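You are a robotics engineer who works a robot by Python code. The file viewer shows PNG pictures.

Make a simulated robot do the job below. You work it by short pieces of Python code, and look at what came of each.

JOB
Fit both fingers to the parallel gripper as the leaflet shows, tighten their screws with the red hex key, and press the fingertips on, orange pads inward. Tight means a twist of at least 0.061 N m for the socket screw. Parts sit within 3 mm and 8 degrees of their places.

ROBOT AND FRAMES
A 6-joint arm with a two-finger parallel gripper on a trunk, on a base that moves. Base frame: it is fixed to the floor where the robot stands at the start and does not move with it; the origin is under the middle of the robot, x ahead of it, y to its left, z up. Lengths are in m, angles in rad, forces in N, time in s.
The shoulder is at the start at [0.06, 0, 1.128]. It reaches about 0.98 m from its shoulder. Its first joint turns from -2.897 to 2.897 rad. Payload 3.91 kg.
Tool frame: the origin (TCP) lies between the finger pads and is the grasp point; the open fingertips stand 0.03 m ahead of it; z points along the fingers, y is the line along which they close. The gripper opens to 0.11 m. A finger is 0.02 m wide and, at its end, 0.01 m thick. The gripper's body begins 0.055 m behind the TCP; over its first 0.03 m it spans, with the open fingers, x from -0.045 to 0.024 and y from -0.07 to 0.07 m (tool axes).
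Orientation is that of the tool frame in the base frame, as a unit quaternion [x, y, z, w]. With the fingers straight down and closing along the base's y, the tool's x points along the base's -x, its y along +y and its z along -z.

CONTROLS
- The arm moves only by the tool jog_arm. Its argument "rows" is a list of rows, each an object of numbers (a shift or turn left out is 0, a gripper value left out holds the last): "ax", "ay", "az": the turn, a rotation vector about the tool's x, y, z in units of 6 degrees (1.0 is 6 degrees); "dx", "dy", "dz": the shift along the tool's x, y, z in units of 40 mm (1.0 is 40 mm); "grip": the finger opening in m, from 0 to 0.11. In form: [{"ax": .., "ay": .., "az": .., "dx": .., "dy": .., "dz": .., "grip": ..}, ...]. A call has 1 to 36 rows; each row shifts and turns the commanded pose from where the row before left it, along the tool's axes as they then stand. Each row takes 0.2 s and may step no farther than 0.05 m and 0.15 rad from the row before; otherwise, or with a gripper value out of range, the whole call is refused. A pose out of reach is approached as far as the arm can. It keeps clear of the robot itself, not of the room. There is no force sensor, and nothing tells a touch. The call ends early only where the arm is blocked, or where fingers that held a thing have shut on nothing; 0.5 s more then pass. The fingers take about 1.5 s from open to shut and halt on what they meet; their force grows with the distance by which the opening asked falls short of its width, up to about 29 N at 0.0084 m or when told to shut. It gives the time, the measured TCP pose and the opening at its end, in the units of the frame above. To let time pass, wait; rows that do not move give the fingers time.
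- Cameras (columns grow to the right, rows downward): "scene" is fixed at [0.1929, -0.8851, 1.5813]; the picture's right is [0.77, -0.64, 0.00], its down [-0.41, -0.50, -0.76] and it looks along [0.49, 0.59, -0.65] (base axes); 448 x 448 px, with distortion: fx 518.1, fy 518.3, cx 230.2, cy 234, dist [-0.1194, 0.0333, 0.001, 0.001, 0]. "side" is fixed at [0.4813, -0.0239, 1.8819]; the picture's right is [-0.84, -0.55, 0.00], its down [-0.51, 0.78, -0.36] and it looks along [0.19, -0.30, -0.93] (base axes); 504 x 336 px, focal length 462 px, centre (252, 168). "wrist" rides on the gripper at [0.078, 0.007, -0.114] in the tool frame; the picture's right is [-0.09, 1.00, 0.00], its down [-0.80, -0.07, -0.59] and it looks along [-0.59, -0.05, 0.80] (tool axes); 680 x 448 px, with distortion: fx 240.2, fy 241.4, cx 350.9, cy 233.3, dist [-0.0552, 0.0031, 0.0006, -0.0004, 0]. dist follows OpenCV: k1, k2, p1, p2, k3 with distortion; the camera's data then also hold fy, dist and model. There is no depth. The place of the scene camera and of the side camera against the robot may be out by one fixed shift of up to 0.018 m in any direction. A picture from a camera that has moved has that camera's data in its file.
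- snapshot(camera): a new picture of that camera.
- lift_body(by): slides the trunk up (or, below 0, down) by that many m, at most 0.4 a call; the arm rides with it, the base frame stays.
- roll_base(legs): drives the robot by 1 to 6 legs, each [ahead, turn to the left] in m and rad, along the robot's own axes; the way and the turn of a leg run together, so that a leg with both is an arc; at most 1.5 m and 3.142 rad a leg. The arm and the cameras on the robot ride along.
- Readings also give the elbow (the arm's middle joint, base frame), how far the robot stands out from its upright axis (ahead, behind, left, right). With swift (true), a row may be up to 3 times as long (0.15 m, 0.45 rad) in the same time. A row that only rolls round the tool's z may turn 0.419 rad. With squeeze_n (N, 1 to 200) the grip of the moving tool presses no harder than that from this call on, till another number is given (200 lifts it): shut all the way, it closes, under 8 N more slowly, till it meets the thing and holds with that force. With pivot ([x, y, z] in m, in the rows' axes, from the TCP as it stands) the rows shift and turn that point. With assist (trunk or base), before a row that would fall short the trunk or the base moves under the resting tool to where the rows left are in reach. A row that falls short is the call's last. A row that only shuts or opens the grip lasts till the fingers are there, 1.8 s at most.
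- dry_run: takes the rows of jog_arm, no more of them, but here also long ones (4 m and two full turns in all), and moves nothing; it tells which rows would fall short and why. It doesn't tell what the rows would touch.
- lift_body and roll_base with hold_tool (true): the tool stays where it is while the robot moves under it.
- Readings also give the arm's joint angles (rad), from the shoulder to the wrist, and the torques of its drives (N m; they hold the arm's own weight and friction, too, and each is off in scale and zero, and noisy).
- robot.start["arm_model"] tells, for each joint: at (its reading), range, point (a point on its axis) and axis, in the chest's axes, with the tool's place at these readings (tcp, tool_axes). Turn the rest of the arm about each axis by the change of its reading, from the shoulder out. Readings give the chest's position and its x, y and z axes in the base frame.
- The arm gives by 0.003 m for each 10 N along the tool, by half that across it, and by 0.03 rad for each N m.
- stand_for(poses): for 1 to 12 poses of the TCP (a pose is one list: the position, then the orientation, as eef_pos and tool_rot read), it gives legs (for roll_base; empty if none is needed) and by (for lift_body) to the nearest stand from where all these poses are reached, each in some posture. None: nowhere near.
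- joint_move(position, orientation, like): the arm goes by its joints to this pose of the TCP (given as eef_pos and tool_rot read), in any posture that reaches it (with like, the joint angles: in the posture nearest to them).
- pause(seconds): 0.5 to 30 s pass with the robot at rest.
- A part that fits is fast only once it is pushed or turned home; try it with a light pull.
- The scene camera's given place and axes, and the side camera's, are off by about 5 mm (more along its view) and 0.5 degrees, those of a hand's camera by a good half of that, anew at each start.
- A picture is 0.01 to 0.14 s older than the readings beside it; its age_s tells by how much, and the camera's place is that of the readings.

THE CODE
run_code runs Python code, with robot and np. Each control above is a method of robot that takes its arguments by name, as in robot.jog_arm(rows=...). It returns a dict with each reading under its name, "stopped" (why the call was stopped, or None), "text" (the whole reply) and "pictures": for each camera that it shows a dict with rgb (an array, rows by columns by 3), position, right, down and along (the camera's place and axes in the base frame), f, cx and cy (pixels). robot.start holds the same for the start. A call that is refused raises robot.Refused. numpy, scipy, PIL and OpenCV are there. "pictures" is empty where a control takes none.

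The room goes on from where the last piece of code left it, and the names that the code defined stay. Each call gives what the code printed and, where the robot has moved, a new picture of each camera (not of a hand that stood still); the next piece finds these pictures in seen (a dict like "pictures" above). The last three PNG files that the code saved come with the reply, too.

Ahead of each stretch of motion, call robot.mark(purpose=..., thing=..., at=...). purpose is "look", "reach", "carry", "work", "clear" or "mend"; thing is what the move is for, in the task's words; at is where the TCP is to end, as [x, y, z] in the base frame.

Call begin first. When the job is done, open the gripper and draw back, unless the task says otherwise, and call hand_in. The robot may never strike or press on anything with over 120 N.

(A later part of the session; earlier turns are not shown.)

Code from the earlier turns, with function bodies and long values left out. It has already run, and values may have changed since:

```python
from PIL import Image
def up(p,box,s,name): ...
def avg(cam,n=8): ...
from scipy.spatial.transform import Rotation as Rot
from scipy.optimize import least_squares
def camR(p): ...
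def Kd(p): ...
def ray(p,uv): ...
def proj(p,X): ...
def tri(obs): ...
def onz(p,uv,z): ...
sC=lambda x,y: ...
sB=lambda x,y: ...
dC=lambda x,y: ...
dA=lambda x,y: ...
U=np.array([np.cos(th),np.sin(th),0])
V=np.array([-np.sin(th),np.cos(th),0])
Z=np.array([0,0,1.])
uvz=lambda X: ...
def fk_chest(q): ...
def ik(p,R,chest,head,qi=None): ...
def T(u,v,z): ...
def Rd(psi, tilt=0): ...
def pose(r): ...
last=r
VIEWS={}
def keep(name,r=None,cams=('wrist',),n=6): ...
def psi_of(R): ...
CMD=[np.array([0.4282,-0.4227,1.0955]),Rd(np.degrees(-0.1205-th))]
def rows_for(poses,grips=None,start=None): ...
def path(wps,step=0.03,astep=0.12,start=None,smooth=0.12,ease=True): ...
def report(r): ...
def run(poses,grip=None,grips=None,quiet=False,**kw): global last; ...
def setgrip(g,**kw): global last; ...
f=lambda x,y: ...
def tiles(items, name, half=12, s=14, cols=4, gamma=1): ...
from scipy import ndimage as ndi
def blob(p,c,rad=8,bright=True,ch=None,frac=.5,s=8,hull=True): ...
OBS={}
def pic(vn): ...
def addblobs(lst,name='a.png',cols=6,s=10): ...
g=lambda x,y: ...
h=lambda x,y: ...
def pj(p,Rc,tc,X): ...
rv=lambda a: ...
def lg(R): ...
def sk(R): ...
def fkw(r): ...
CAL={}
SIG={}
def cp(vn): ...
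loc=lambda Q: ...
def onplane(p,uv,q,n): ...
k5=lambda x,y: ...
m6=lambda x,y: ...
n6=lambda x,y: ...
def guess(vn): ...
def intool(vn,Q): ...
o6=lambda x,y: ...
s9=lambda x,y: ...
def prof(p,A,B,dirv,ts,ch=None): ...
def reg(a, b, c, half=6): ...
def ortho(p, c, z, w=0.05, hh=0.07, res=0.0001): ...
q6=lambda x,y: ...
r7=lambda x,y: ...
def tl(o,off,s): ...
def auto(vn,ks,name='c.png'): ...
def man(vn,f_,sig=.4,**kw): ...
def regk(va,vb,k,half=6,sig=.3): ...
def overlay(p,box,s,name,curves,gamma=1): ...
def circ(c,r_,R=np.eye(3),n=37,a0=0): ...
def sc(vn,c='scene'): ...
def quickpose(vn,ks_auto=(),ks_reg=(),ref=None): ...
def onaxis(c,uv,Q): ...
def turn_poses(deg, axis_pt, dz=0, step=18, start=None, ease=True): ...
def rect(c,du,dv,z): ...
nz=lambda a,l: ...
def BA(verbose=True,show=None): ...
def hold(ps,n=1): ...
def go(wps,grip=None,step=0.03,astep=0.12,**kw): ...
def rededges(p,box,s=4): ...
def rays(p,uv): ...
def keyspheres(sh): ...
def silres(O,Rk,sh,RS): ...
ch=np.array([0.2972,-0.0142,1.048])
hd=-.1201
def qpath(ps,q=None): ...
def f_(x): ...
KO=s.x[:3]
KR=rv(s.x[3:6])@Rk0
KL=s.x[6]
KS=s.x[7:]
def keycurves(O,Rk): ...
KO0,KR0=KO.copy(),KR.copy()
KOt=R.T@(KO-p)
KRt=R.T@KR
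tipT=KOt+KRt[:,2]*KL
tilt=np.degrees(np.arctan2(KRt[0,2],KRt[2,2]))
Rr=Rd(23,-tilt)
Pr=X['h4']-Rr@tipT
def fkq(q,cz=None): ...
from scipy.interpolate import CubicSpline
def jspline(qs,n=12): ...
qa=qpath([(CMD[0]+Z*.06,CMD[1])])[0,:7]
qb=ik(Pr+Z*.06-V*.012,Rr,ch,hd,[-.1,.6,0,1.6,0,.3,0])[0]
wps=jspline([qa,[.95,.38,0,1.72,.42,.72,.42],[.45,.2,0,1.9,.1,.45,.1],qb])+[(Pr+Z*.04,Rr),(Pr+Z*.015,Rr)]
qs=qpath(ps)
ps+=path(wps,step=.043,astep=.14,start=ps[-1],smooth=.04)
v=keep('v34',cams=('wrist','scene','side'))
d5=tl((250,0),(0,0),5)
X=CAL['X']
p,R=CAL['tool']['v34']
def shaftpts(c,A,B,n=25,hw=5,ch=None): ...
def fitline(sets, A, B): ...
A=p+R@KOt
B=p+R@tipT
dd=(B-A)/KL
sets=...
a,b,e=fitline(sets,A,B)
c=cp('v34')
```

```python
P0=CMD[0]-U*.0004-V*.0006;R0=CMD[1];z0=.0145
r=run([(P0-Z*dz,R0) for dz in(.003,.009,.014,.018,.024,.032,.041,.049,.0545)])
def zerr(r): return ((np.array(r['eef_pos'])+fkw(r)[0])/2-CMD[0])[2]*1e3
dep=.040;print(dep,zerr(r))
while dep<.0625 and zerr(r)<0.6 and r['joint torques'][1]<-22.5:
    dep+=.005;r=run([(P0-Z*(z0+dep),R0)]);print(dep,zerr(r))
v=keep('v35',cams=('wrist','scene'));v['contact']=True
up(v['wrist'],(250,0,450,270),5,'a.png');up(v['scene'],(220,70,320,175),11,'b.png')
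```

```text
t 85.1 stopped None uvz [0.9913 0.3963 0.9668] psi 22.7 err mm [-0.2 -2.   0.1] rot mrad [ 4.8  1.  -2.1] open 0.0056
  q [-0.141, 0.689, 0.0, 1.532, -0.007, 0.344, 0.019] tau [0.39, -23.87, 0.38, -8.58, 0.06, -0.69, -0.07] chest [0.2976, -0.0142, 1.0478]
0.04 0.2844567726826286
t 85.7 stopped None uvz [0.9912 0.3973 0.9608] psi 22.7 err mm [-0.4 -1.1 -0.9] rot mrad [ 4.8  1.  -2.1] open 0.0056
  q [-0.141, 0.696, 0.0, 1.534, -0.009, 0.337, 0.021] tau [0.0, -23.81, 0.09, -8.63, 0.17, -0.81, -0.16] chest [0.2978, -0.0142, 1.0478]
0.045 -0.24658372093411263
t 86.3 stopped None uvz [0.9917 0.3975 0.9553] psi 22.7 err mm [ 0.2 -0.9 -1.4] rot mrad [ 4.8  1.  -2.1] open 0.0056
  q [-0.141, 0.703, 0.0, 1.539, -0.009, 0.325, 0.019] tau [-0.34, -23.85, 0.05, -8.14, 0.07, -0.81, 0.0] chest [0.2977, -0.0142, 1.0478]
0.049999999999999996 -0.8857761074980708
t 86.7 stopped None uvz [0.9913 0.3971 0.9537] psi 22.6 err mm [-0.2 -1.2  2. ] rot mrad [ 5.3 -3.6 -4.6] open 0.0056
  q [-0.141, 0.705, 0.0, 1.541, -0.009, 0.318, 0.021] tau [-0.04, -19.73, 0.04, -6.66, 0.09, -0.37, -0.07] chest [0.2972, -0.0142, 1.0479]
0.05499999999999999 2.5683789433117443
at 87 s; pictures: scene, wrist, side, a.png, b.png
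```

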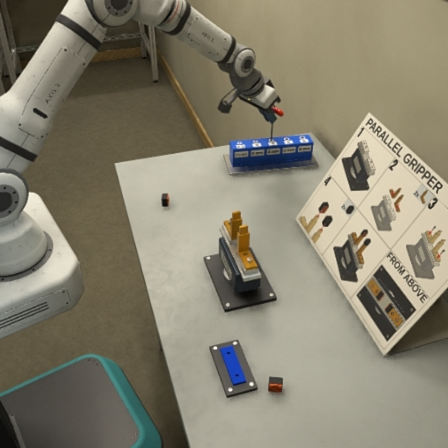

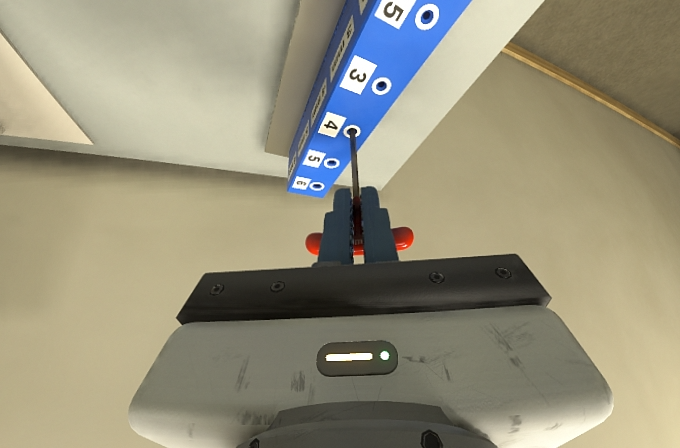

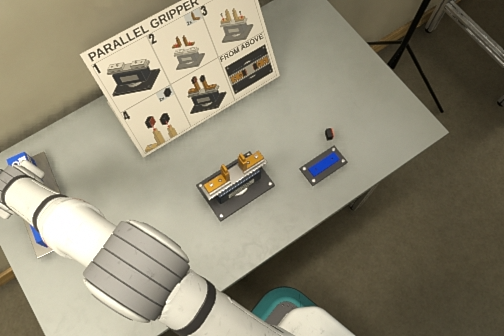

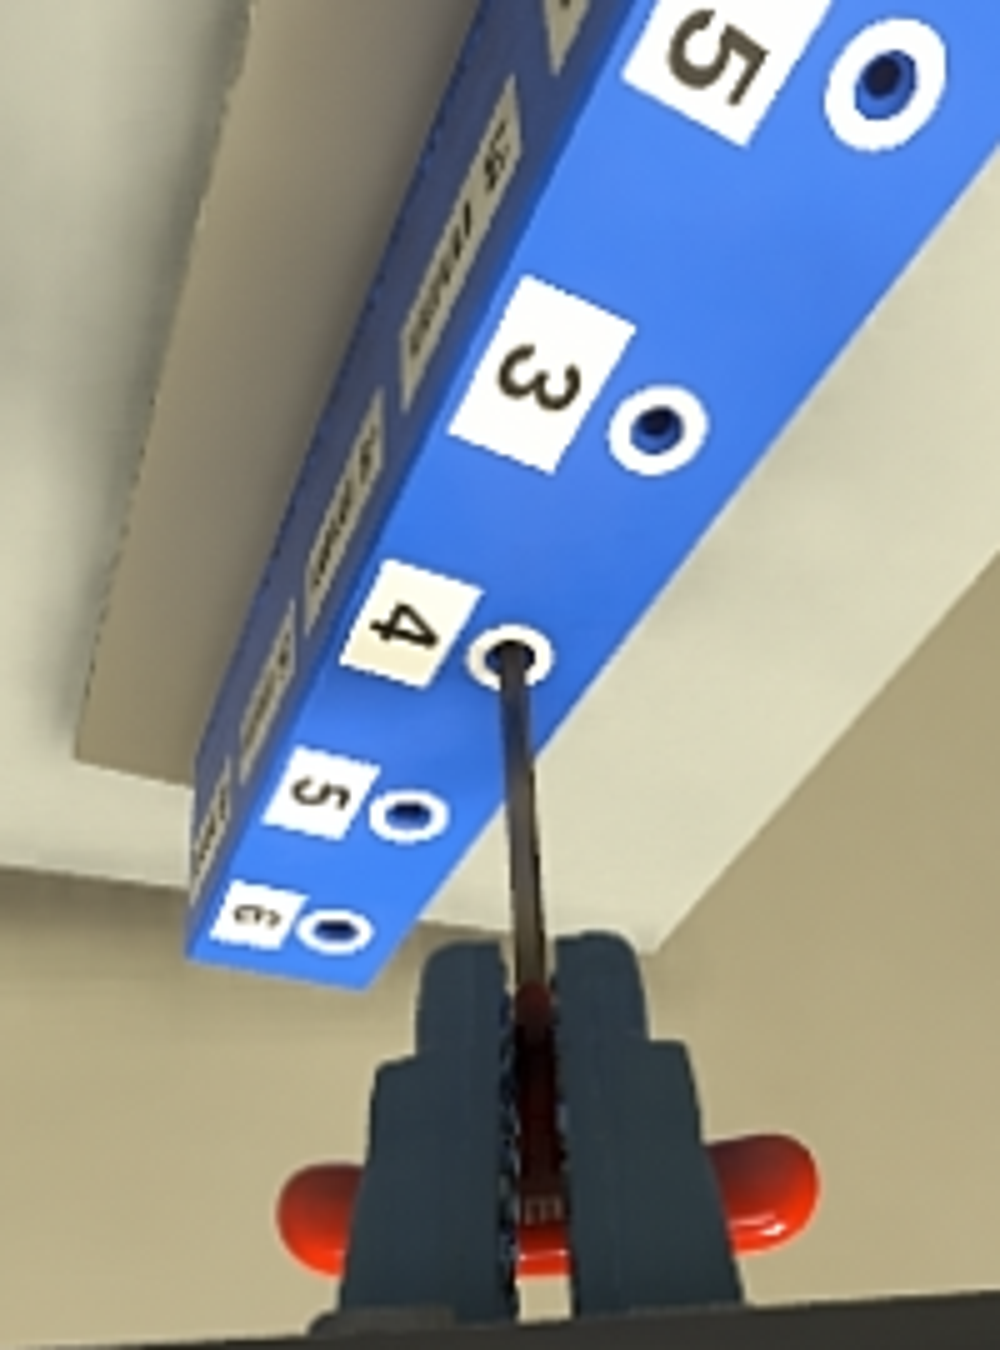

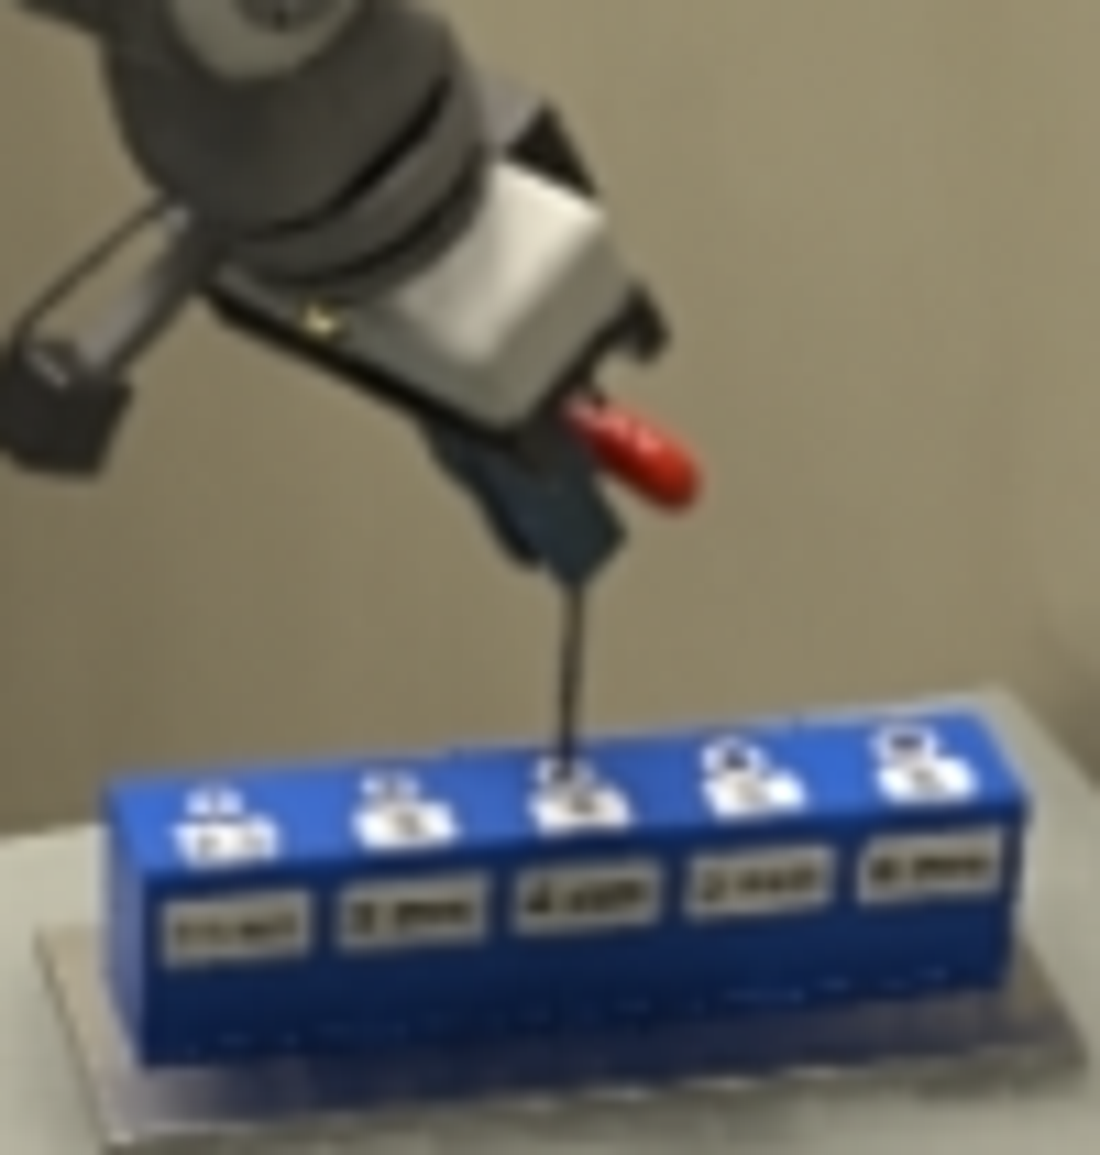

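```python
man('v35',d5,.25,h3=(658,430),h4=(509,658),h5=(408,815.5),h6=(335,931));OBS['v35','h2.5']=d5(886,86);SIG['v35','h2.5']=.4
p,R=quickpose('v35');print(uvz(p+R@KOt))
robot.mark(purpose='clear',thing='red hex key',at=list(CMD[0]+CMD[1]@np.array([.008,0,-.055])))
run([(CMD[0]+Z*.003,CMD[1])],quiet=True);RACKSIDE=(CMD[0].copy(),CMD[1].copy())
setgrip(.026)
v=keep('v36',cams=('wrist','scene'))
Ph=X['h4'].copy();Ph[2]=1.004;Rh=Rd(113)
robot.mark(purpose='reach',thing='red hex key',at=list(Ph-Z*.03))
ps=[(CMD[0]+CMD[1]@np.array(d_),CMD[1]) for d_ in([.002,0,-.006],[.005,0,-.02],[.005,0,-.04],[.001,0,-.06])]
ps+=path([(Ph+Z*.014-U*.025-V*.01,Rot.from_matrix([CMD[1],Rh]).mean().as_matrix()),(Ph+Z*.008,Rh),(Ph,Rh)],start=ps[-1],astep=.14)
qs=qpath(ps);print(np.round(np.c_[[uvz(p_) for p_,_ in ps],[min((p_+R_@np.array([sx*.01,sy*.028,.03]))[2] for sx in(-1,1) for sy in(-1,1)) for p_,R_ in ps],qs],3))
REGRIP=list(ps)
r=run(hold(ps),grip=.032)
v=keep('v37',cams=('wrist','scene'))
up(v['wrist'],(220,80,500,270),5,'a.png');up(v['scene'],(220,70,320,175),11,'b.png');up(pic('v36'),(250,0,450,270),5,'c.png')
```

```text
v35 pose [0.9916 0.3979 0.9546] vs cmd mm [-0.01 -0.43  2.87] mrad [ 6.2 -2.1 -5. ] maxres 1.6
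[1.0099 0.4045 0.9596]
t 87.9 stopped None uvz [0.9911 0.3968 0.9539] psi 22.9 err mm [-0.4 -1.5 -0.8] rot mrad [-3.2  0.4 -4.4] open 0.0257
  q [-0.143, 0.707, 0.0, 1.539, -0.028, 0.325, 0.037] tau [0.1, -23.57, 0.14, -8.4, -0.01, -0.59, -0.03] chest [0.2977, -0.0142, 1.0478]
[[ 0.987  0.396  0.959  0.928 -0.144  0.689  0.     1.557 -0.016  0.322  0.023  0.   ]
 [ 0.978  0.392  0.969  0.938 -0.144  0.654  0.     1.592 -0.016  0.323  0.024  0.   ]
 [ 0.968  0.388  0.986  0.955 -0.144  0.608  0.     1.623 -0.016  0.338  0.023  0.   ]
 [ 0.961  0.385  1.005  0.974 -0.144  0.567  0.     1.636 -0.015  0.365  0.022  0.   ]
 [ 0.962  0.386  1.005  0.974 -0.139  0.573  0.     1.619  0.029  0.391 -0.07   0.   ]
 [ 0.965  0.387  1.007  0.975 -0.13   0.586  0.     1.581  0.094  0.448 -0.231  0.   ]
 [ 0.969  0.389  1.009  0.976 -0.121  0.606  0.     1.529  0.144  0.525 -0.399  0.   ]
 [ 0.973  0.39   1.011  0.978 -0.114  0.628  0.     1.472  0.169  0.608 -0.542  0.   ]
 [ 0.977  0.392  1.013  0.979 -0.109  0.653  0.     1.41   0.179  0.693 -0.669  0.   ]
 [ 0.98   0.393  1.015  0.981 -0.106  0.681  0.     1.344  0.177  0.78  -0.784  0.   ]
 [ 0.984  0.395  1.016  0.982 -0.105  0.713  0.     1.273  0.168  0.866 -0.892  0.   ]
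 [ 0.988  0.396  1.017  0.982 -0.106  0.749  0.     1.2    0.153  0.952 -0.995  0.   ]
 [ 0.992  0.398  1.016  0.982 -0.108  0.788  0.     1.123  0.134  1.037 -1.095  0.   ]
 [ 0.996  0.4    1.015  0.982 -0.113  0.83   0.     1.041  0.111  1.122 -1.194  0.   ]
 [ 0.999  0.401  1.015  0.982 -0.119  0.874  0.     0.955  0.085  1.207 -1.292  0.   ]
 [ 1.003  0.403  1.014  0.982 -0.126  0.923  0.     0.862  0.056  1.292 -1.391  0.   ]
 [ 1.007  0.404  1.012  0.981 -0.134  0.973  0.     0.768  0.025  1.374 -1.488  0.   ]
 [ 1.01   0.405  1.01   0.98  -0.14   1.011  0.     0.698  0.003  1.429 -1.555  0.   ]
 [ 1.01   0.405  1.004  0.974 -0.141  1.017  0.     0.702 -0.     1.423 -1.564  0.   ]]
t 92.1 stopped None uvz [1.0108 0.405  1.0036] psi 113.0 err mm [ 0.8 -0.3 -0.4] rot mrad [-0.8 -1.8  0.2] open 0.0315
  q [-0.14, 1.016, 0.0, 0.707, 0.0, 1.415, -1.567] tau [0.34, -28.3, 0.07, -8.64, 0.05, -0.1, -0.03] chest [0.2977, -0.0142, 1.0478]
at 92 s; pictures: scene, wrist, side, a.png, b.png, c.png
```

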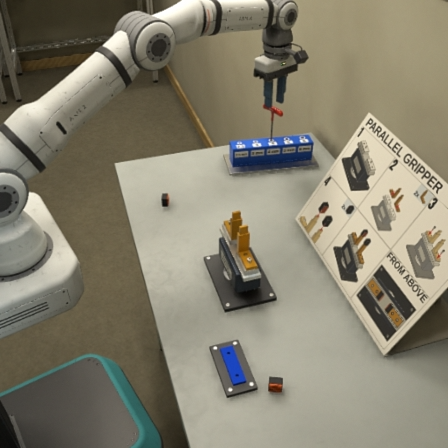

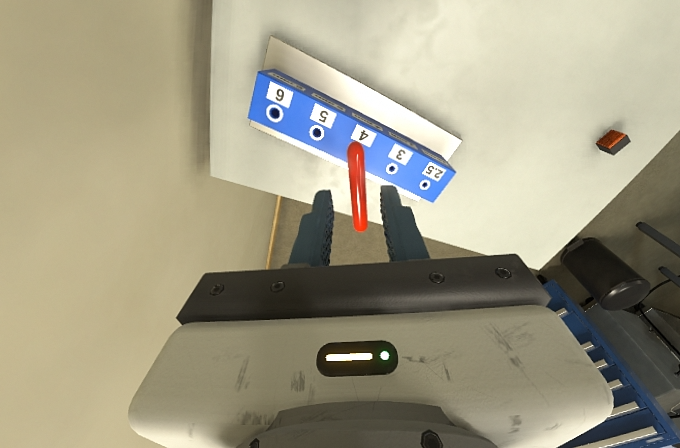

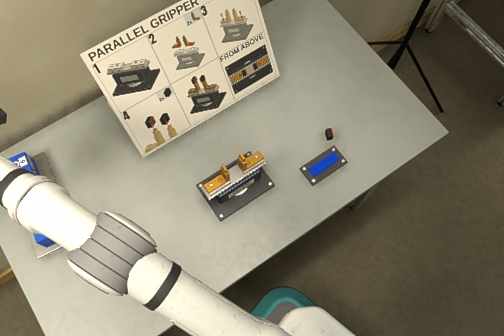

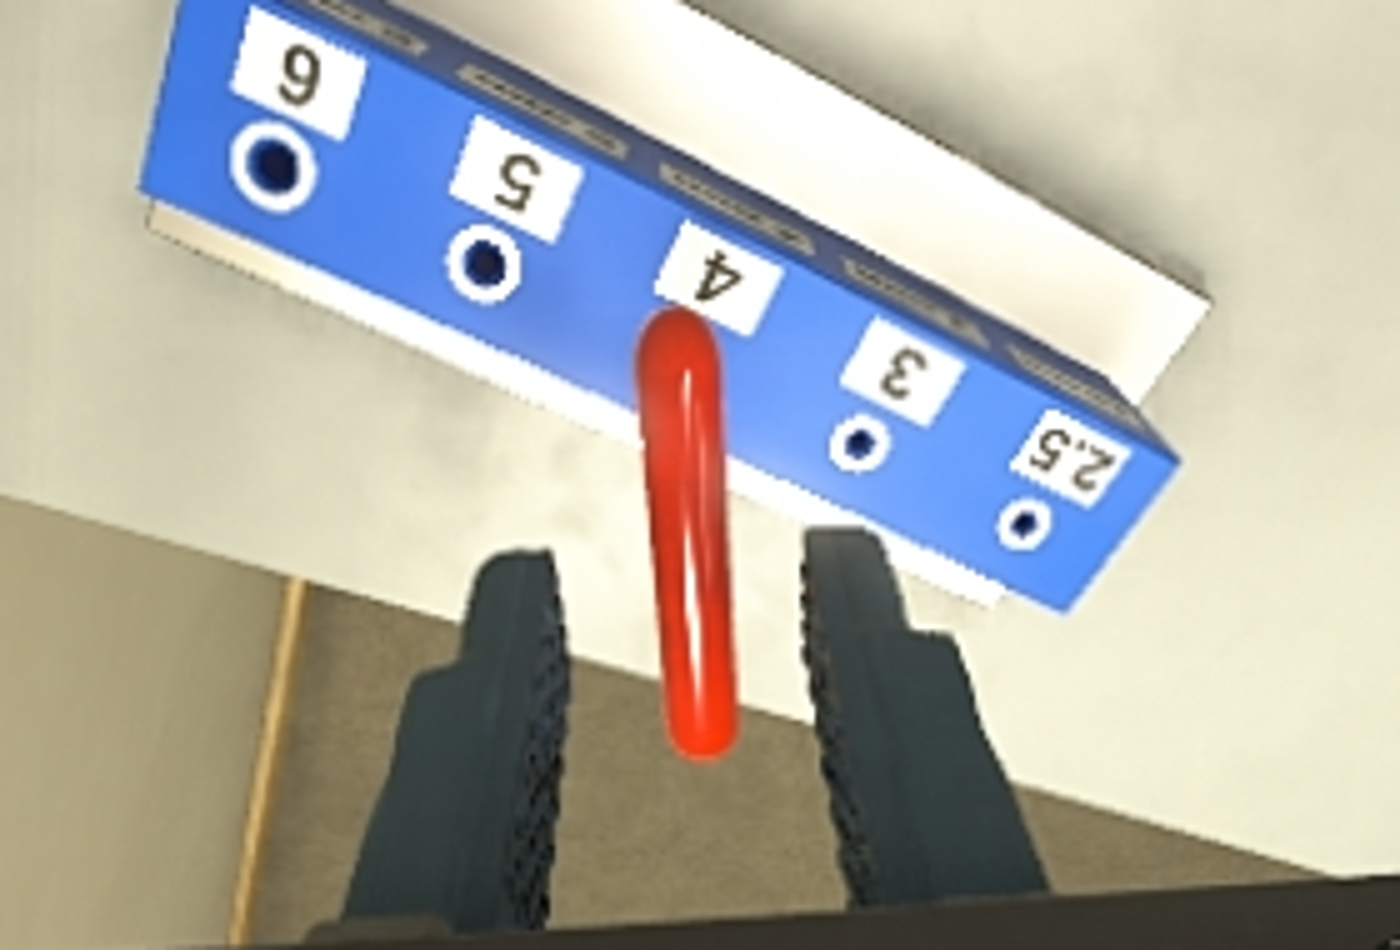

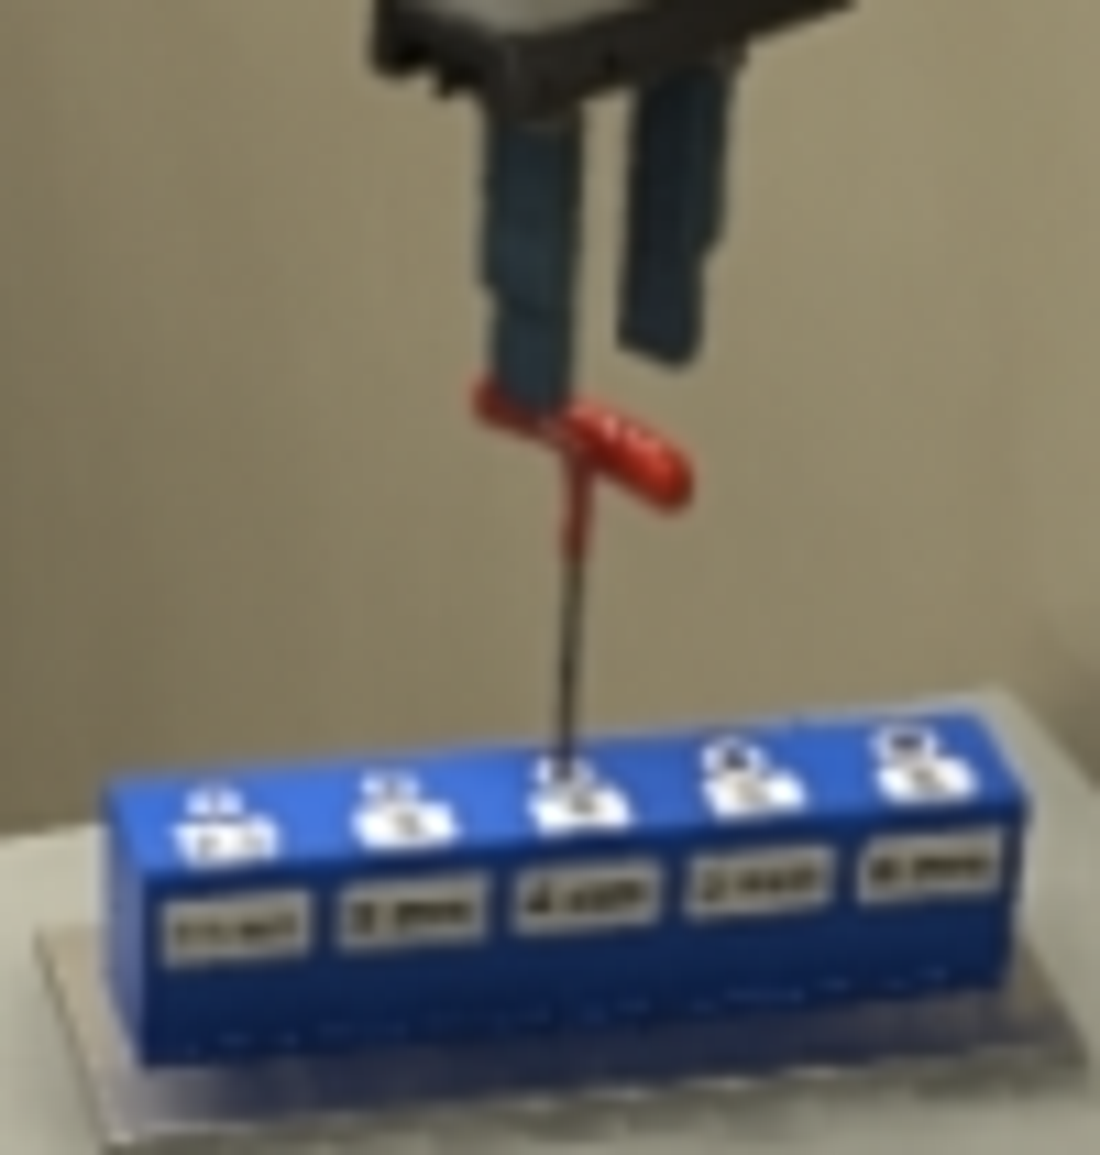

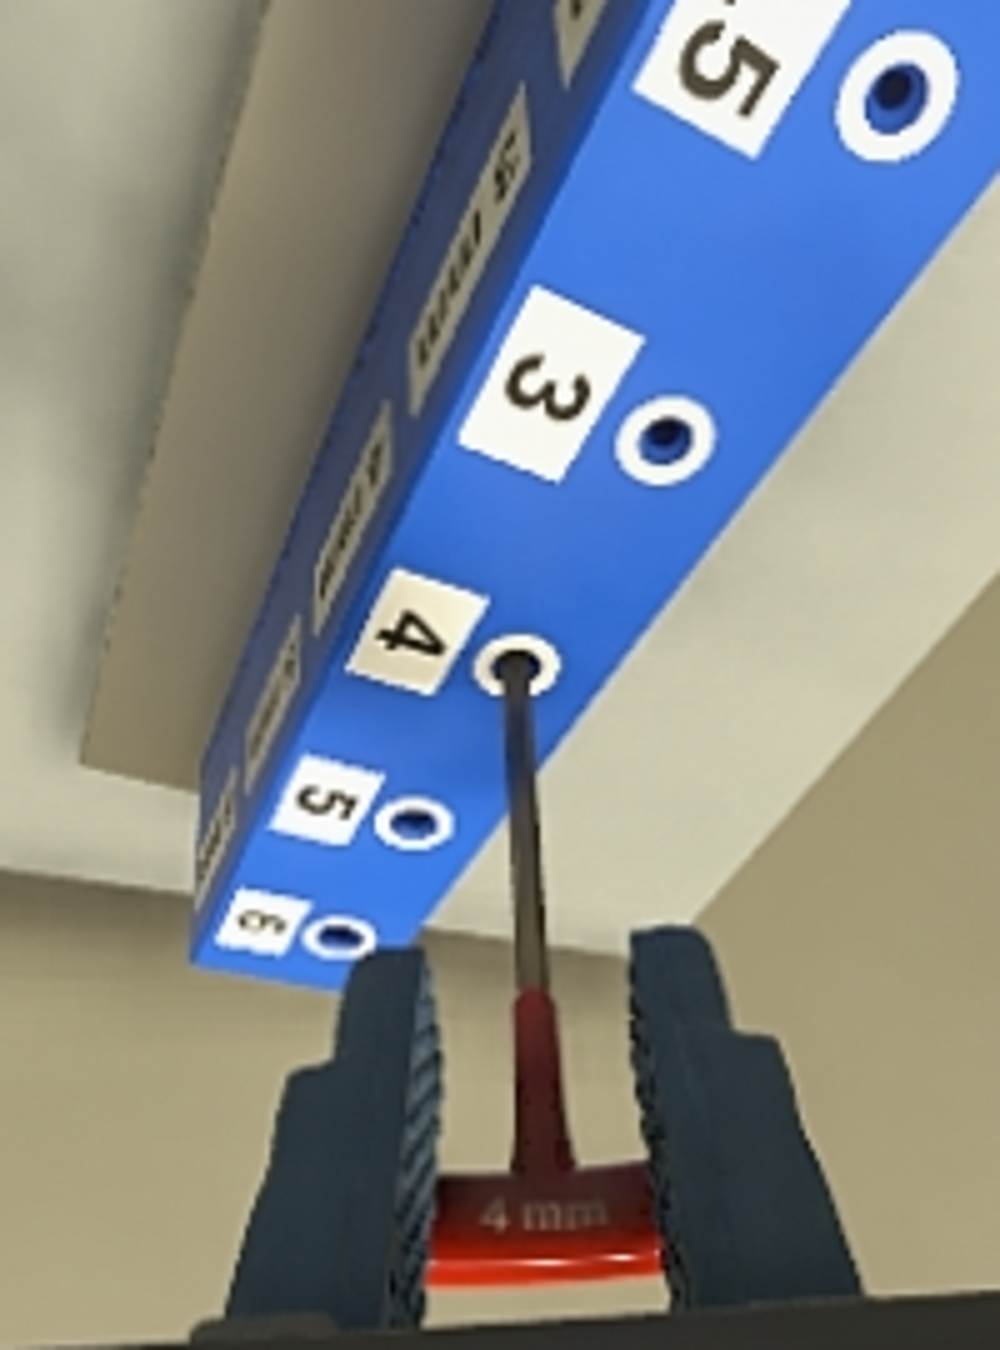

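```python
e5=tl((220,80),(0,0),5)
man('v37',e5,.2,h3=(860,444),h5=(484,264),h6=(273,164));OBS['v37','h2.5']=e5(1024,523)
BA(0);X=CAL['X'];p,R=CAL['tool']['v37'];print(CAL['x'][:6]*1e3,uvz(p-CMD[0])*1e3,uvz(sk(R@CMD[1].T))*1e3,uvz(X['h4']))
RSk=[rays(cp('v37'),rededges(pic('v37'),(335,130,380,240)))];RSs=[rays(cp('scene'),rededges(VIEWS['v37']['scene'],(274,100,288,119)))]
bot=X['h4']-Z*.052;uv=shaftpts(sc('v37'),bot+Z*.07,bot+Z*.108,hw=3.5);o_,v_=rays(cp('scene'),uv[:,:2])
def f_(x):
    Rk=rv(x[3:6])@R;tip=bot+x[:3];O=tip-Rk[:,2]*KL;sh=KS+np.array([-x[6],0,x[6],x[6],0,0,0]);n=np.cross(O-o_,tip-o_);n/=np.linalg.norm(n)
    return np.r_[silres(O,Rk,sh,RSk)/.001,v_@n*518/.3,x[:3]/.0003]
s=least_squares(f_,np.zeros(7),x_scale=.001,loss='soft_l1');Rk=rv(s.x[3:6])@R;O=bot+s.x[:3]-Rk[:,2]*KL;print(s.x*1e3,np.sqrt(np.mean(s.fun**2)))
print('handle',intool('v37',O)*1e3,'tip',intool('v37',bot+s.x[:3])*1e3,'hole',intool('v37',X['h4'])*1e3,'rot in tool',R.T@s.x[3:6]*1e3)
```

```text
[ 2.4441 -2.6585 -2.3865  3.2287 -3.7149  0.7752] [ 0.5141 -0.7512 -0.9366] [ 0.6138 -3.0222  0.0217] [1.0098 0.4051 0.8661]
[ 0.146  -0.0448  1.3372  1.2549 -2.2332 -6.8342 -1.3535] 0.34011547140350906
handle [-0.6818  1.1585 42.455 ] tip [ -0.8554   0.8317 187.668 ] hole [ -0.871   0.824 137.005] rot in tool [ 2.2463 -1.2029  6.8393]
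at 92 s; pictures: none, as the robot has not moved
```

```python
G=CMD[0]+R@np.array([-.00075,.0012,0])-Z*.032
r=go([(G,CMD[1])],step=.012,grip=.024)
v=keep('v38',cams=('wrist','scene'))
for k in('h2.5','h3','h5','h6'): regk('v37','v38',k,9,.2)
p,R=quickpose('v38');print('handle',intool('v38',O)*1e3,'tip',intool('v38',bot+s.x[:3])*1e3)
up(v['wrist'],(220,80,500,270),5,'a.png')
```

```text
t 93.5 stopped None uvz [1.0097 0.4046 0.9704] psi 113.0 err mm [ 1.1 -0.9 -1.6] rot mrad [ 1.8 -0.8  0.2] open 0.0234
  q [-0.141, 1.023, 0.0, 0.778, 0.0, 1.337, -1.566] tau [0.22, -27.43, 0.06, -8.89, 0.0, -0.12, -0.07] chest [0.2978, -0.0142, 1.0478]
v38 pose [1.009  0.4049 0.9712] vs cmd mm [ 0.38 -0.63 -0.78] mrad [ 1.6 -3.1  0. ] maxres 1.9
handle [ 0.2638 -0.2095 10.6113] tip [  0.2157  -0.4708 155.8246]
at 94 s; pictures: scene, wrist, side, a.png
```

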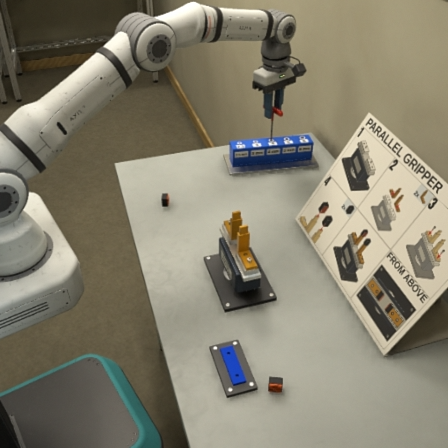

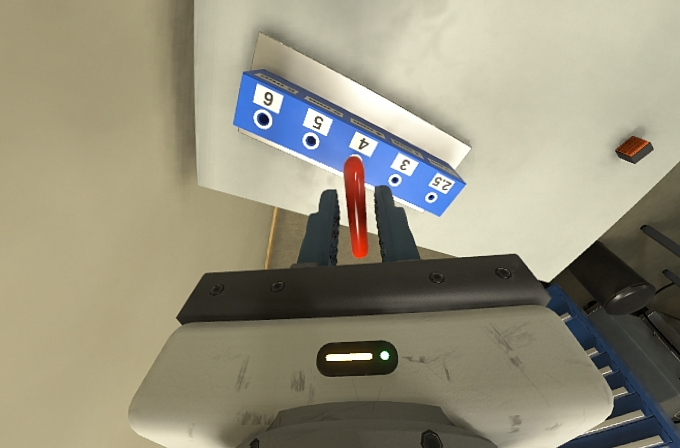

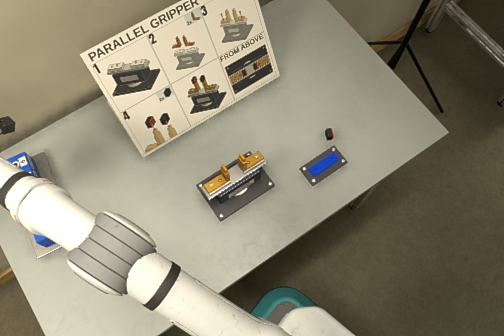

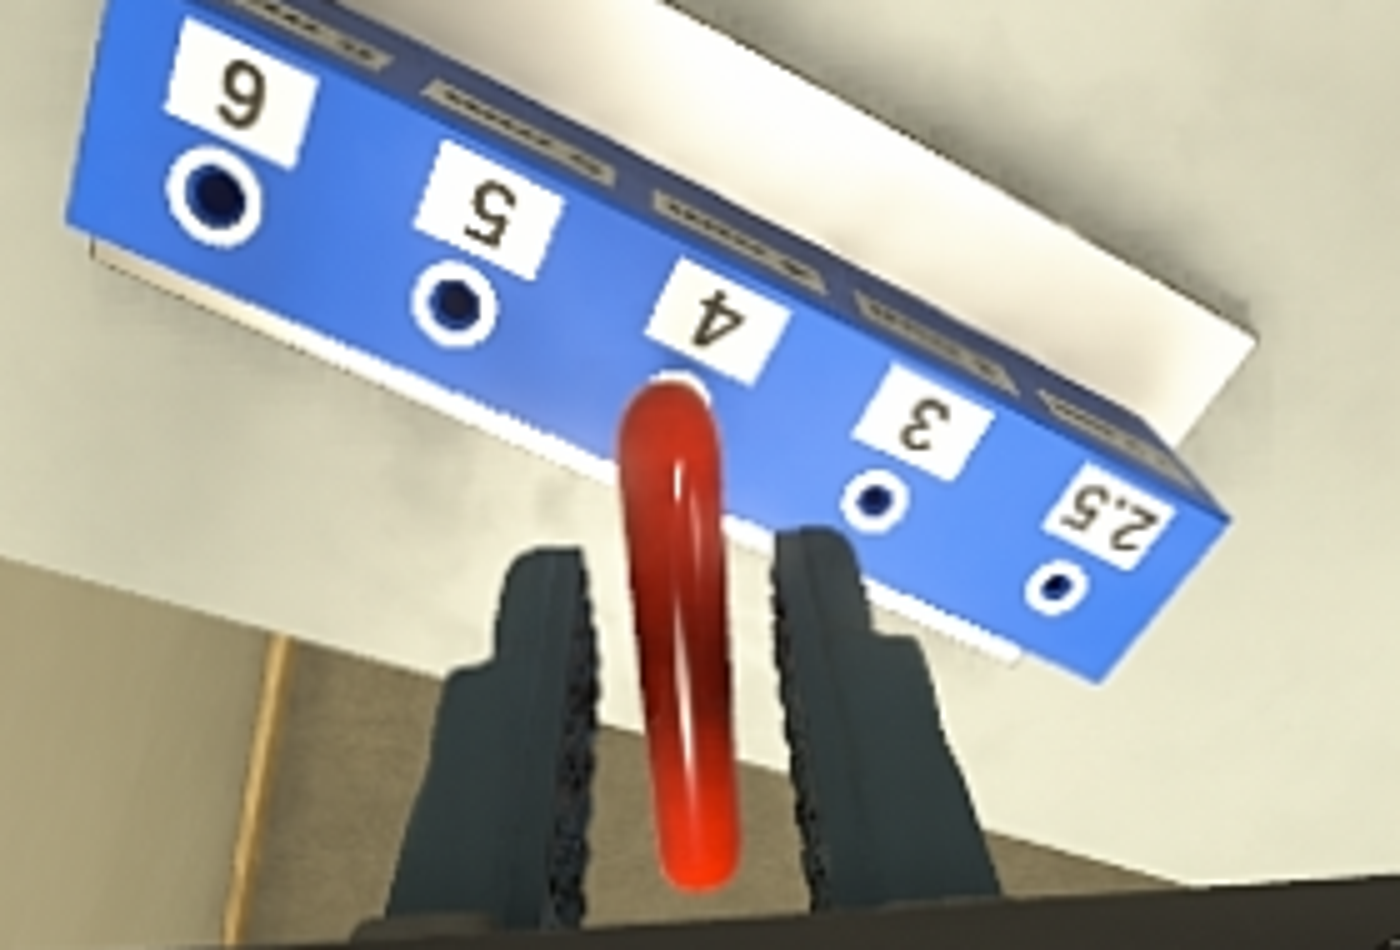

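```python
r=setgrip(0.0);RACKTOP=(CMD[0].copy(),CMD[1].copy())
v=keep('v39',cams=('wrist','scene'));v['contact']=True
for k in('h2.5','h3','h5','h6'): regk('v38','v39',k,9,.2)
p,R=quickpose('v39')
for vn in('v32','v33'):
    c=cp(vn);uv=shaftpts(c,KO0+KR0[:,2]*.05,KO0+KR0[:,2]*.13,n=8,hw=7)
    Qs=np.linspace(KO0+KR0[:,2]*.05,KO0+KR0[:,2]*.13,8);sc_=np.linalg.norm(proj(c,Qs+KR0[:,0]*.001)-proj(c,Qs),axis=1);print(vn,uv[:,2]/sc_)
quickpose('v25',['plate2','sp1','sp2'],['pinL'],'v24');quickpose('v31',['plate3','plate4'],['jL_if'],'v30')
ims=[]
for vn,k in[('v24','SR'),('v25','SR'),('v28','SR'),('v29','SR'),('v29','SL'),('v31','SL')]:
    im=ortho(cp(vn),uvz(X[k]),X[k][2],.014,.014,.014/400)[:400,:400];im=(255*(im/255.)**.7).astype(np.uint8);ims.append(im)
Image.fromarray(np.vstack([np.hstack(ims[:3]),np.hstack(ims[3:])])).save('a.png')
tiles([(pic('v33'),(354,160),'v33',[]),(pic('v34'),(354,160),'v34',[]),(pic('v33'),(349,88),'v33',[])],'b.png',half=10,s=20,cols=3,gamma=.6)
```

```text
t 94.3 stopped None uvz [1.0085 0.4042 0.9712] psi 113.0 err mm [-0.  -1.3 -0.8] rot mrad [ 1.8 -0.8  0.2] open 0.0112
  q [-0.141, 1.019, 0.0, 0.787, 0.0, 1.332, -1.566] tau [0.18, -27.38, 0.17, -8.65, 0.01, -0.09, -0.05] chest [0.2977, -0.0142, 1.0478]
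v39 pose [1.008  0.4044 0.9709] vs cmd mm [-0.57 -1.13 -1.12] mrad [ 1.5 -2.5 -0. ] maxres 1.4
v32 [4.8717 4.4414 4.4803 4.9761 4.6449 4.5462 4.7202 4.5661]
v33 [4.569  4.8169 4.6242 4.7372 4.3985 4.5379 4.6273 4.4876]
v25 pose [ 0.7803 -0.0716  0.9367] vs cmd mm [ 1.34 -1.13 -1.01] mrad [-3.   3.   1.8] maxres 1.4
v31 pose [0.7785 0.0488 0.9377] vs cmd mm [ 0.01 -1.44 -0.18] mrad [ 1.  -0.2 -2.9] maxres 2.0
at 94 s; pictures: scene, wrist, side, c.png, a.png, b.png
```

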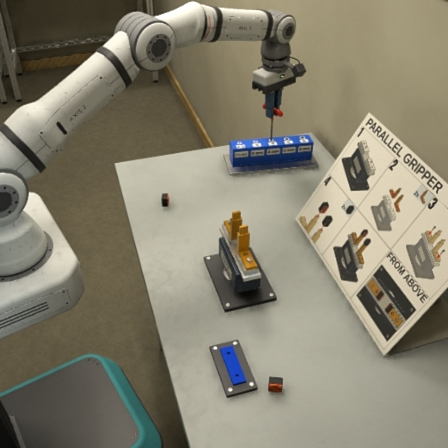

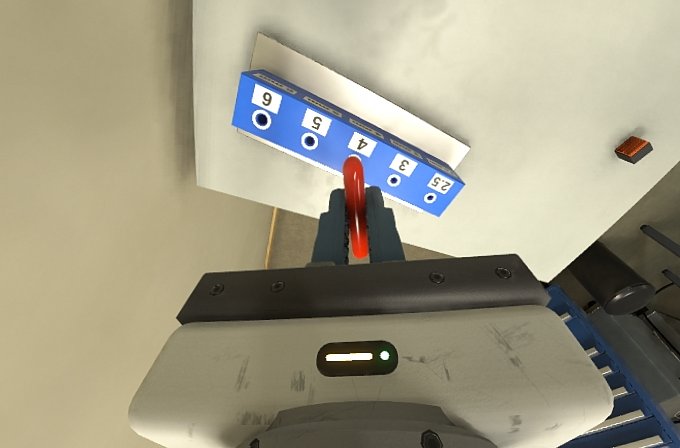

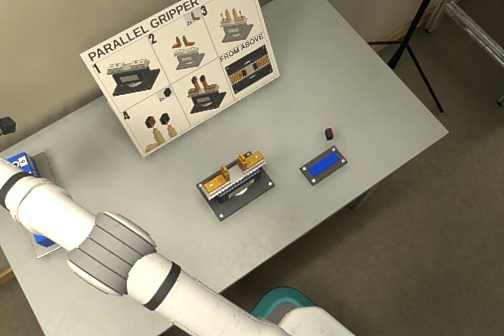

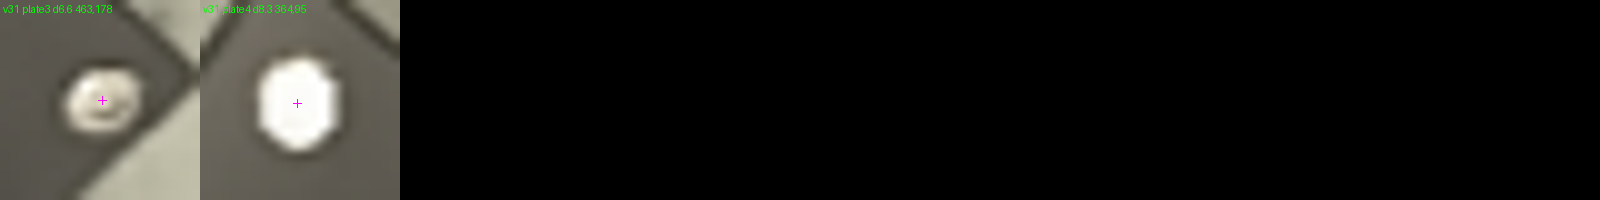

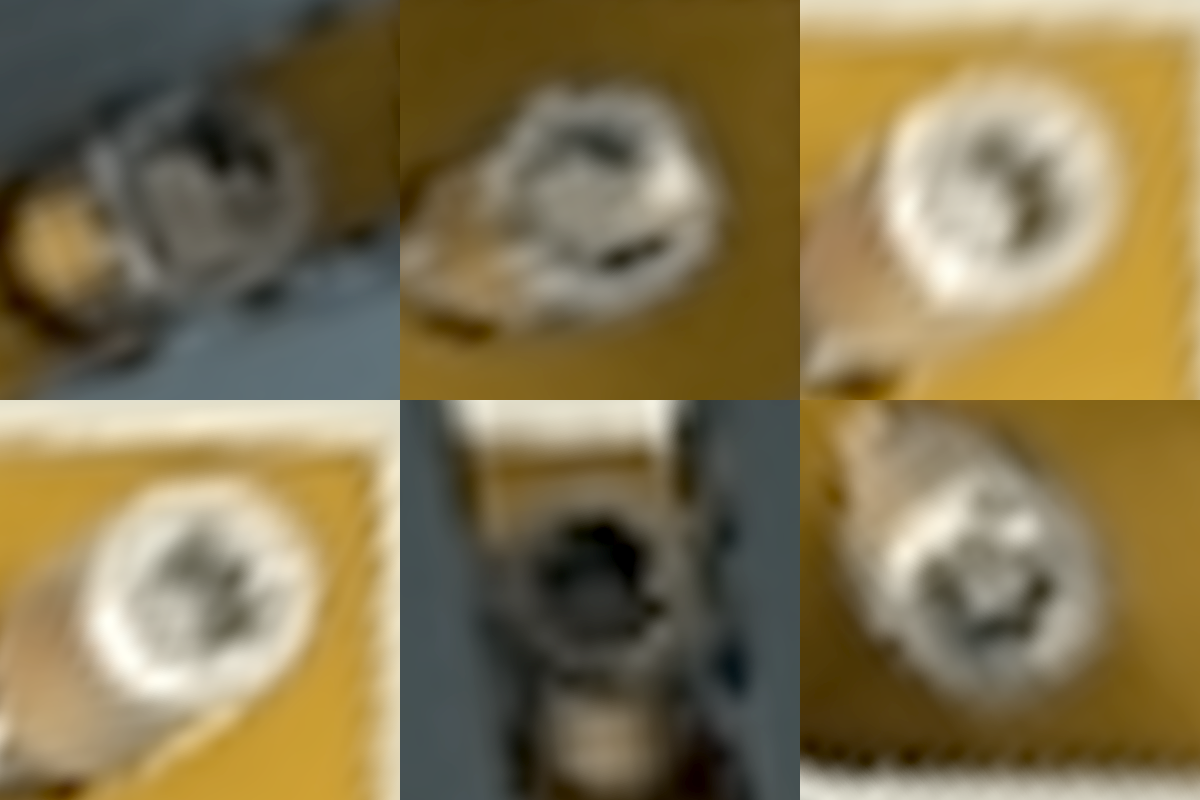

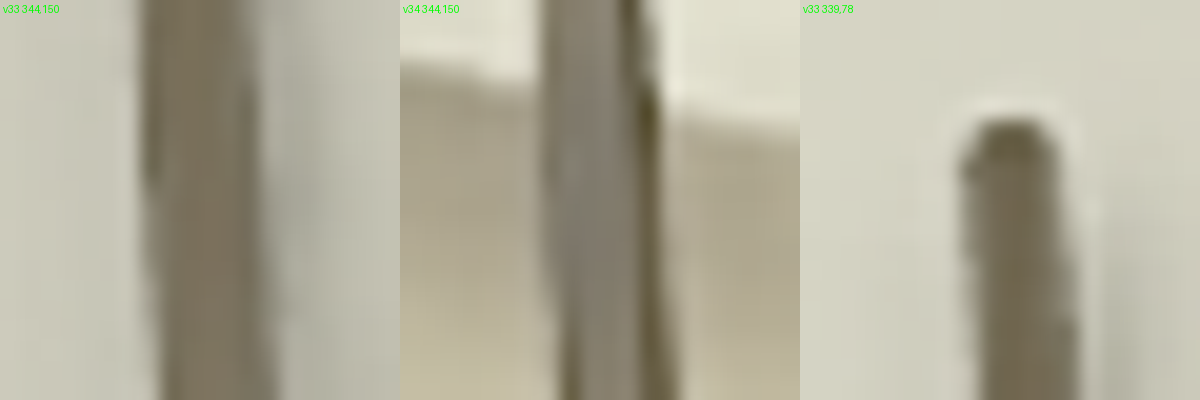

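```python
tipT=np.array([0.0002,-.0005,.1556]);Rt=Rd(127);Pt=X['SR']-Rt@tipT
robot.mark(purpose='carry',thing='red hex key',at=list(Pt))
ps=[(CMD[0]+Z*dz-U*.0003,CMD[1]) for dz in(.004,.013,.026,.04,.054)]
ps+=path([(CMD[0]+Z*.072,CMD[1]),(CMD[0]+Z*.095-U*.04-V*.06,Rd(115)),(T(.845,-.01,1.11),Rd(124)),(T(.815,-.068,1.10),Rt),(Pt+Z*.022,Rt),(Pt+Z*.006,Rt)],step=.035,start=ps[-1],smooth=.05)
qs=qpath(ps);print(np.round(np.c_[[uvz(p_+R_@tipT) for p_,R_ in ps],qs],3))
for p_,R_ in ps:
    a=uvz(p_+R_@tipT);assert a[0]>.81 or a[1]<-.055,a
r=run(hold(ps))
v=keep('v40',cams=('wrist','scene','side'))
up(v['wrist'],(290,90,420,200),10,'a.png');up(v['scene'],(215,165,285,285),10,'b.png')
```

```text
[[ 1.009  0.406  0.82  -0.142  1.021  0.     0.769 -0.     1.351 -1.563  0.   ]
 [ 1.009  0.406  0.829 -0.142  1.017  0.     0.754 -0.     1.371 -1.563  0.   ]
 [ 1.009  0.406  0.842 -0.142  1.012  0.     0.729 -0.     1.401 -1.563  0.   ]
 [ 1.009  0.406  0.856 -0.142  1.008  0.     0.698 -0.     1.435 -1.563  0.   ]
 [ 1.009  0.406  0.87  -0.142  1.007  0.     0.663 -0.     1.472 -1.563  0.   ]
 [ 1.008  0.404  0.883 -0.14   1.     0.     0.644 -0.     1.498 -1.565  0.   ]
 [ 0.996  0.386  0.895 -0.124  0.912  0.     0.781 -0.     1.449 -1.592  0.   ]
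 [ 0.979  0.359  0.906 -0.097  0.805  0.     0.954 -0.     1.383 -1.634  0.   ]
 [ 0.964  0.33   0.913 -0.063  0.721  0.     1.087 -0.     1.334 -1.683  0.   ]
 [ 0.952  0.297  0.917 -0.022  0.655  0.     1.192 -0.     1.295 -1.739  0.   ]
 [ 0.941  0.265  0.921  0.023  0.598  0.     1.279 -0.     1.264 -1.799  0.   ]
 [ 0.93   0.233  0.925  0.071  0.547  0.     1.355 -0.     1.24  -1.861  0.   ]
 [ 0.919  0.2    0.929  0.121  0.501  0.     1.419 -0.     1.221 -1.925  0.   ]
 [ 0.907  0.168  0.933  0.175  0.461  0.     1.474 -0.     1.207 -1.993  0.   ]
 [ 0.896  0.135  0.937  0.231  0.425  0.     1.519 -0.     1.198 -2.063  0.   ]
 [ 0.885  0.103  0.941  0.289  0.394  0.     1.556 -0.     1.192 -2.136  0.   ]
 [ 0.874  0.071  0.945  0.35   0.368  0.     1.585 -0.     1.189 -2.211  0.   ]
 [ 0.862  0.038  0.949  0.413  0.347  0.     1.605 -0.     1.19  -2.289  0.   ]
 [ 0.851  0.006  0.952  0.477  0.331  0.     1.619 -0.     1.192 -2.368  0.   ]
 [ 0.837 -0.025  0.951  0.542  0.318  0.     1.64  -0.     1.184 -2.453  0.   ]
 [ 0.82  -0.053  0.946  0.604  0.303  0.     1.675 -0.     1.164 -2.54   0.   ]
 [ 0.797 -0.068  0.938  0.647  0.269  0.     1.748 -0.     1.125 -2.596  0.   ]
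 [ 0.778 -0.069  0.928  0.665  0.24   0.     1.816 -0.     1.086 -2.614  0.   ]
 [ 0.778 -0.07   0.918  0.666  0.248  0.     1.833 -0.     1.06  -2.615  0.   ]]
t 99.5 stopped None uvz [ 0.7754 -0.0698  1.0727] psi 127.1 err mm [-1.9 -0.2 -1.1] rot mrad [0.  0.  1.1] open 0.0111
  q [0.668, 0.248, 0.0, 1.836, 0.002, 1.058, -2.618] tau [-0.32, -14.7, 0.12, -8.46, -0.05, 0.03, 0.01] chest [0.2977, -0.0144, 1.0478]
at 100 s; pictures: scene, wrist, side, a.png, b.png
```

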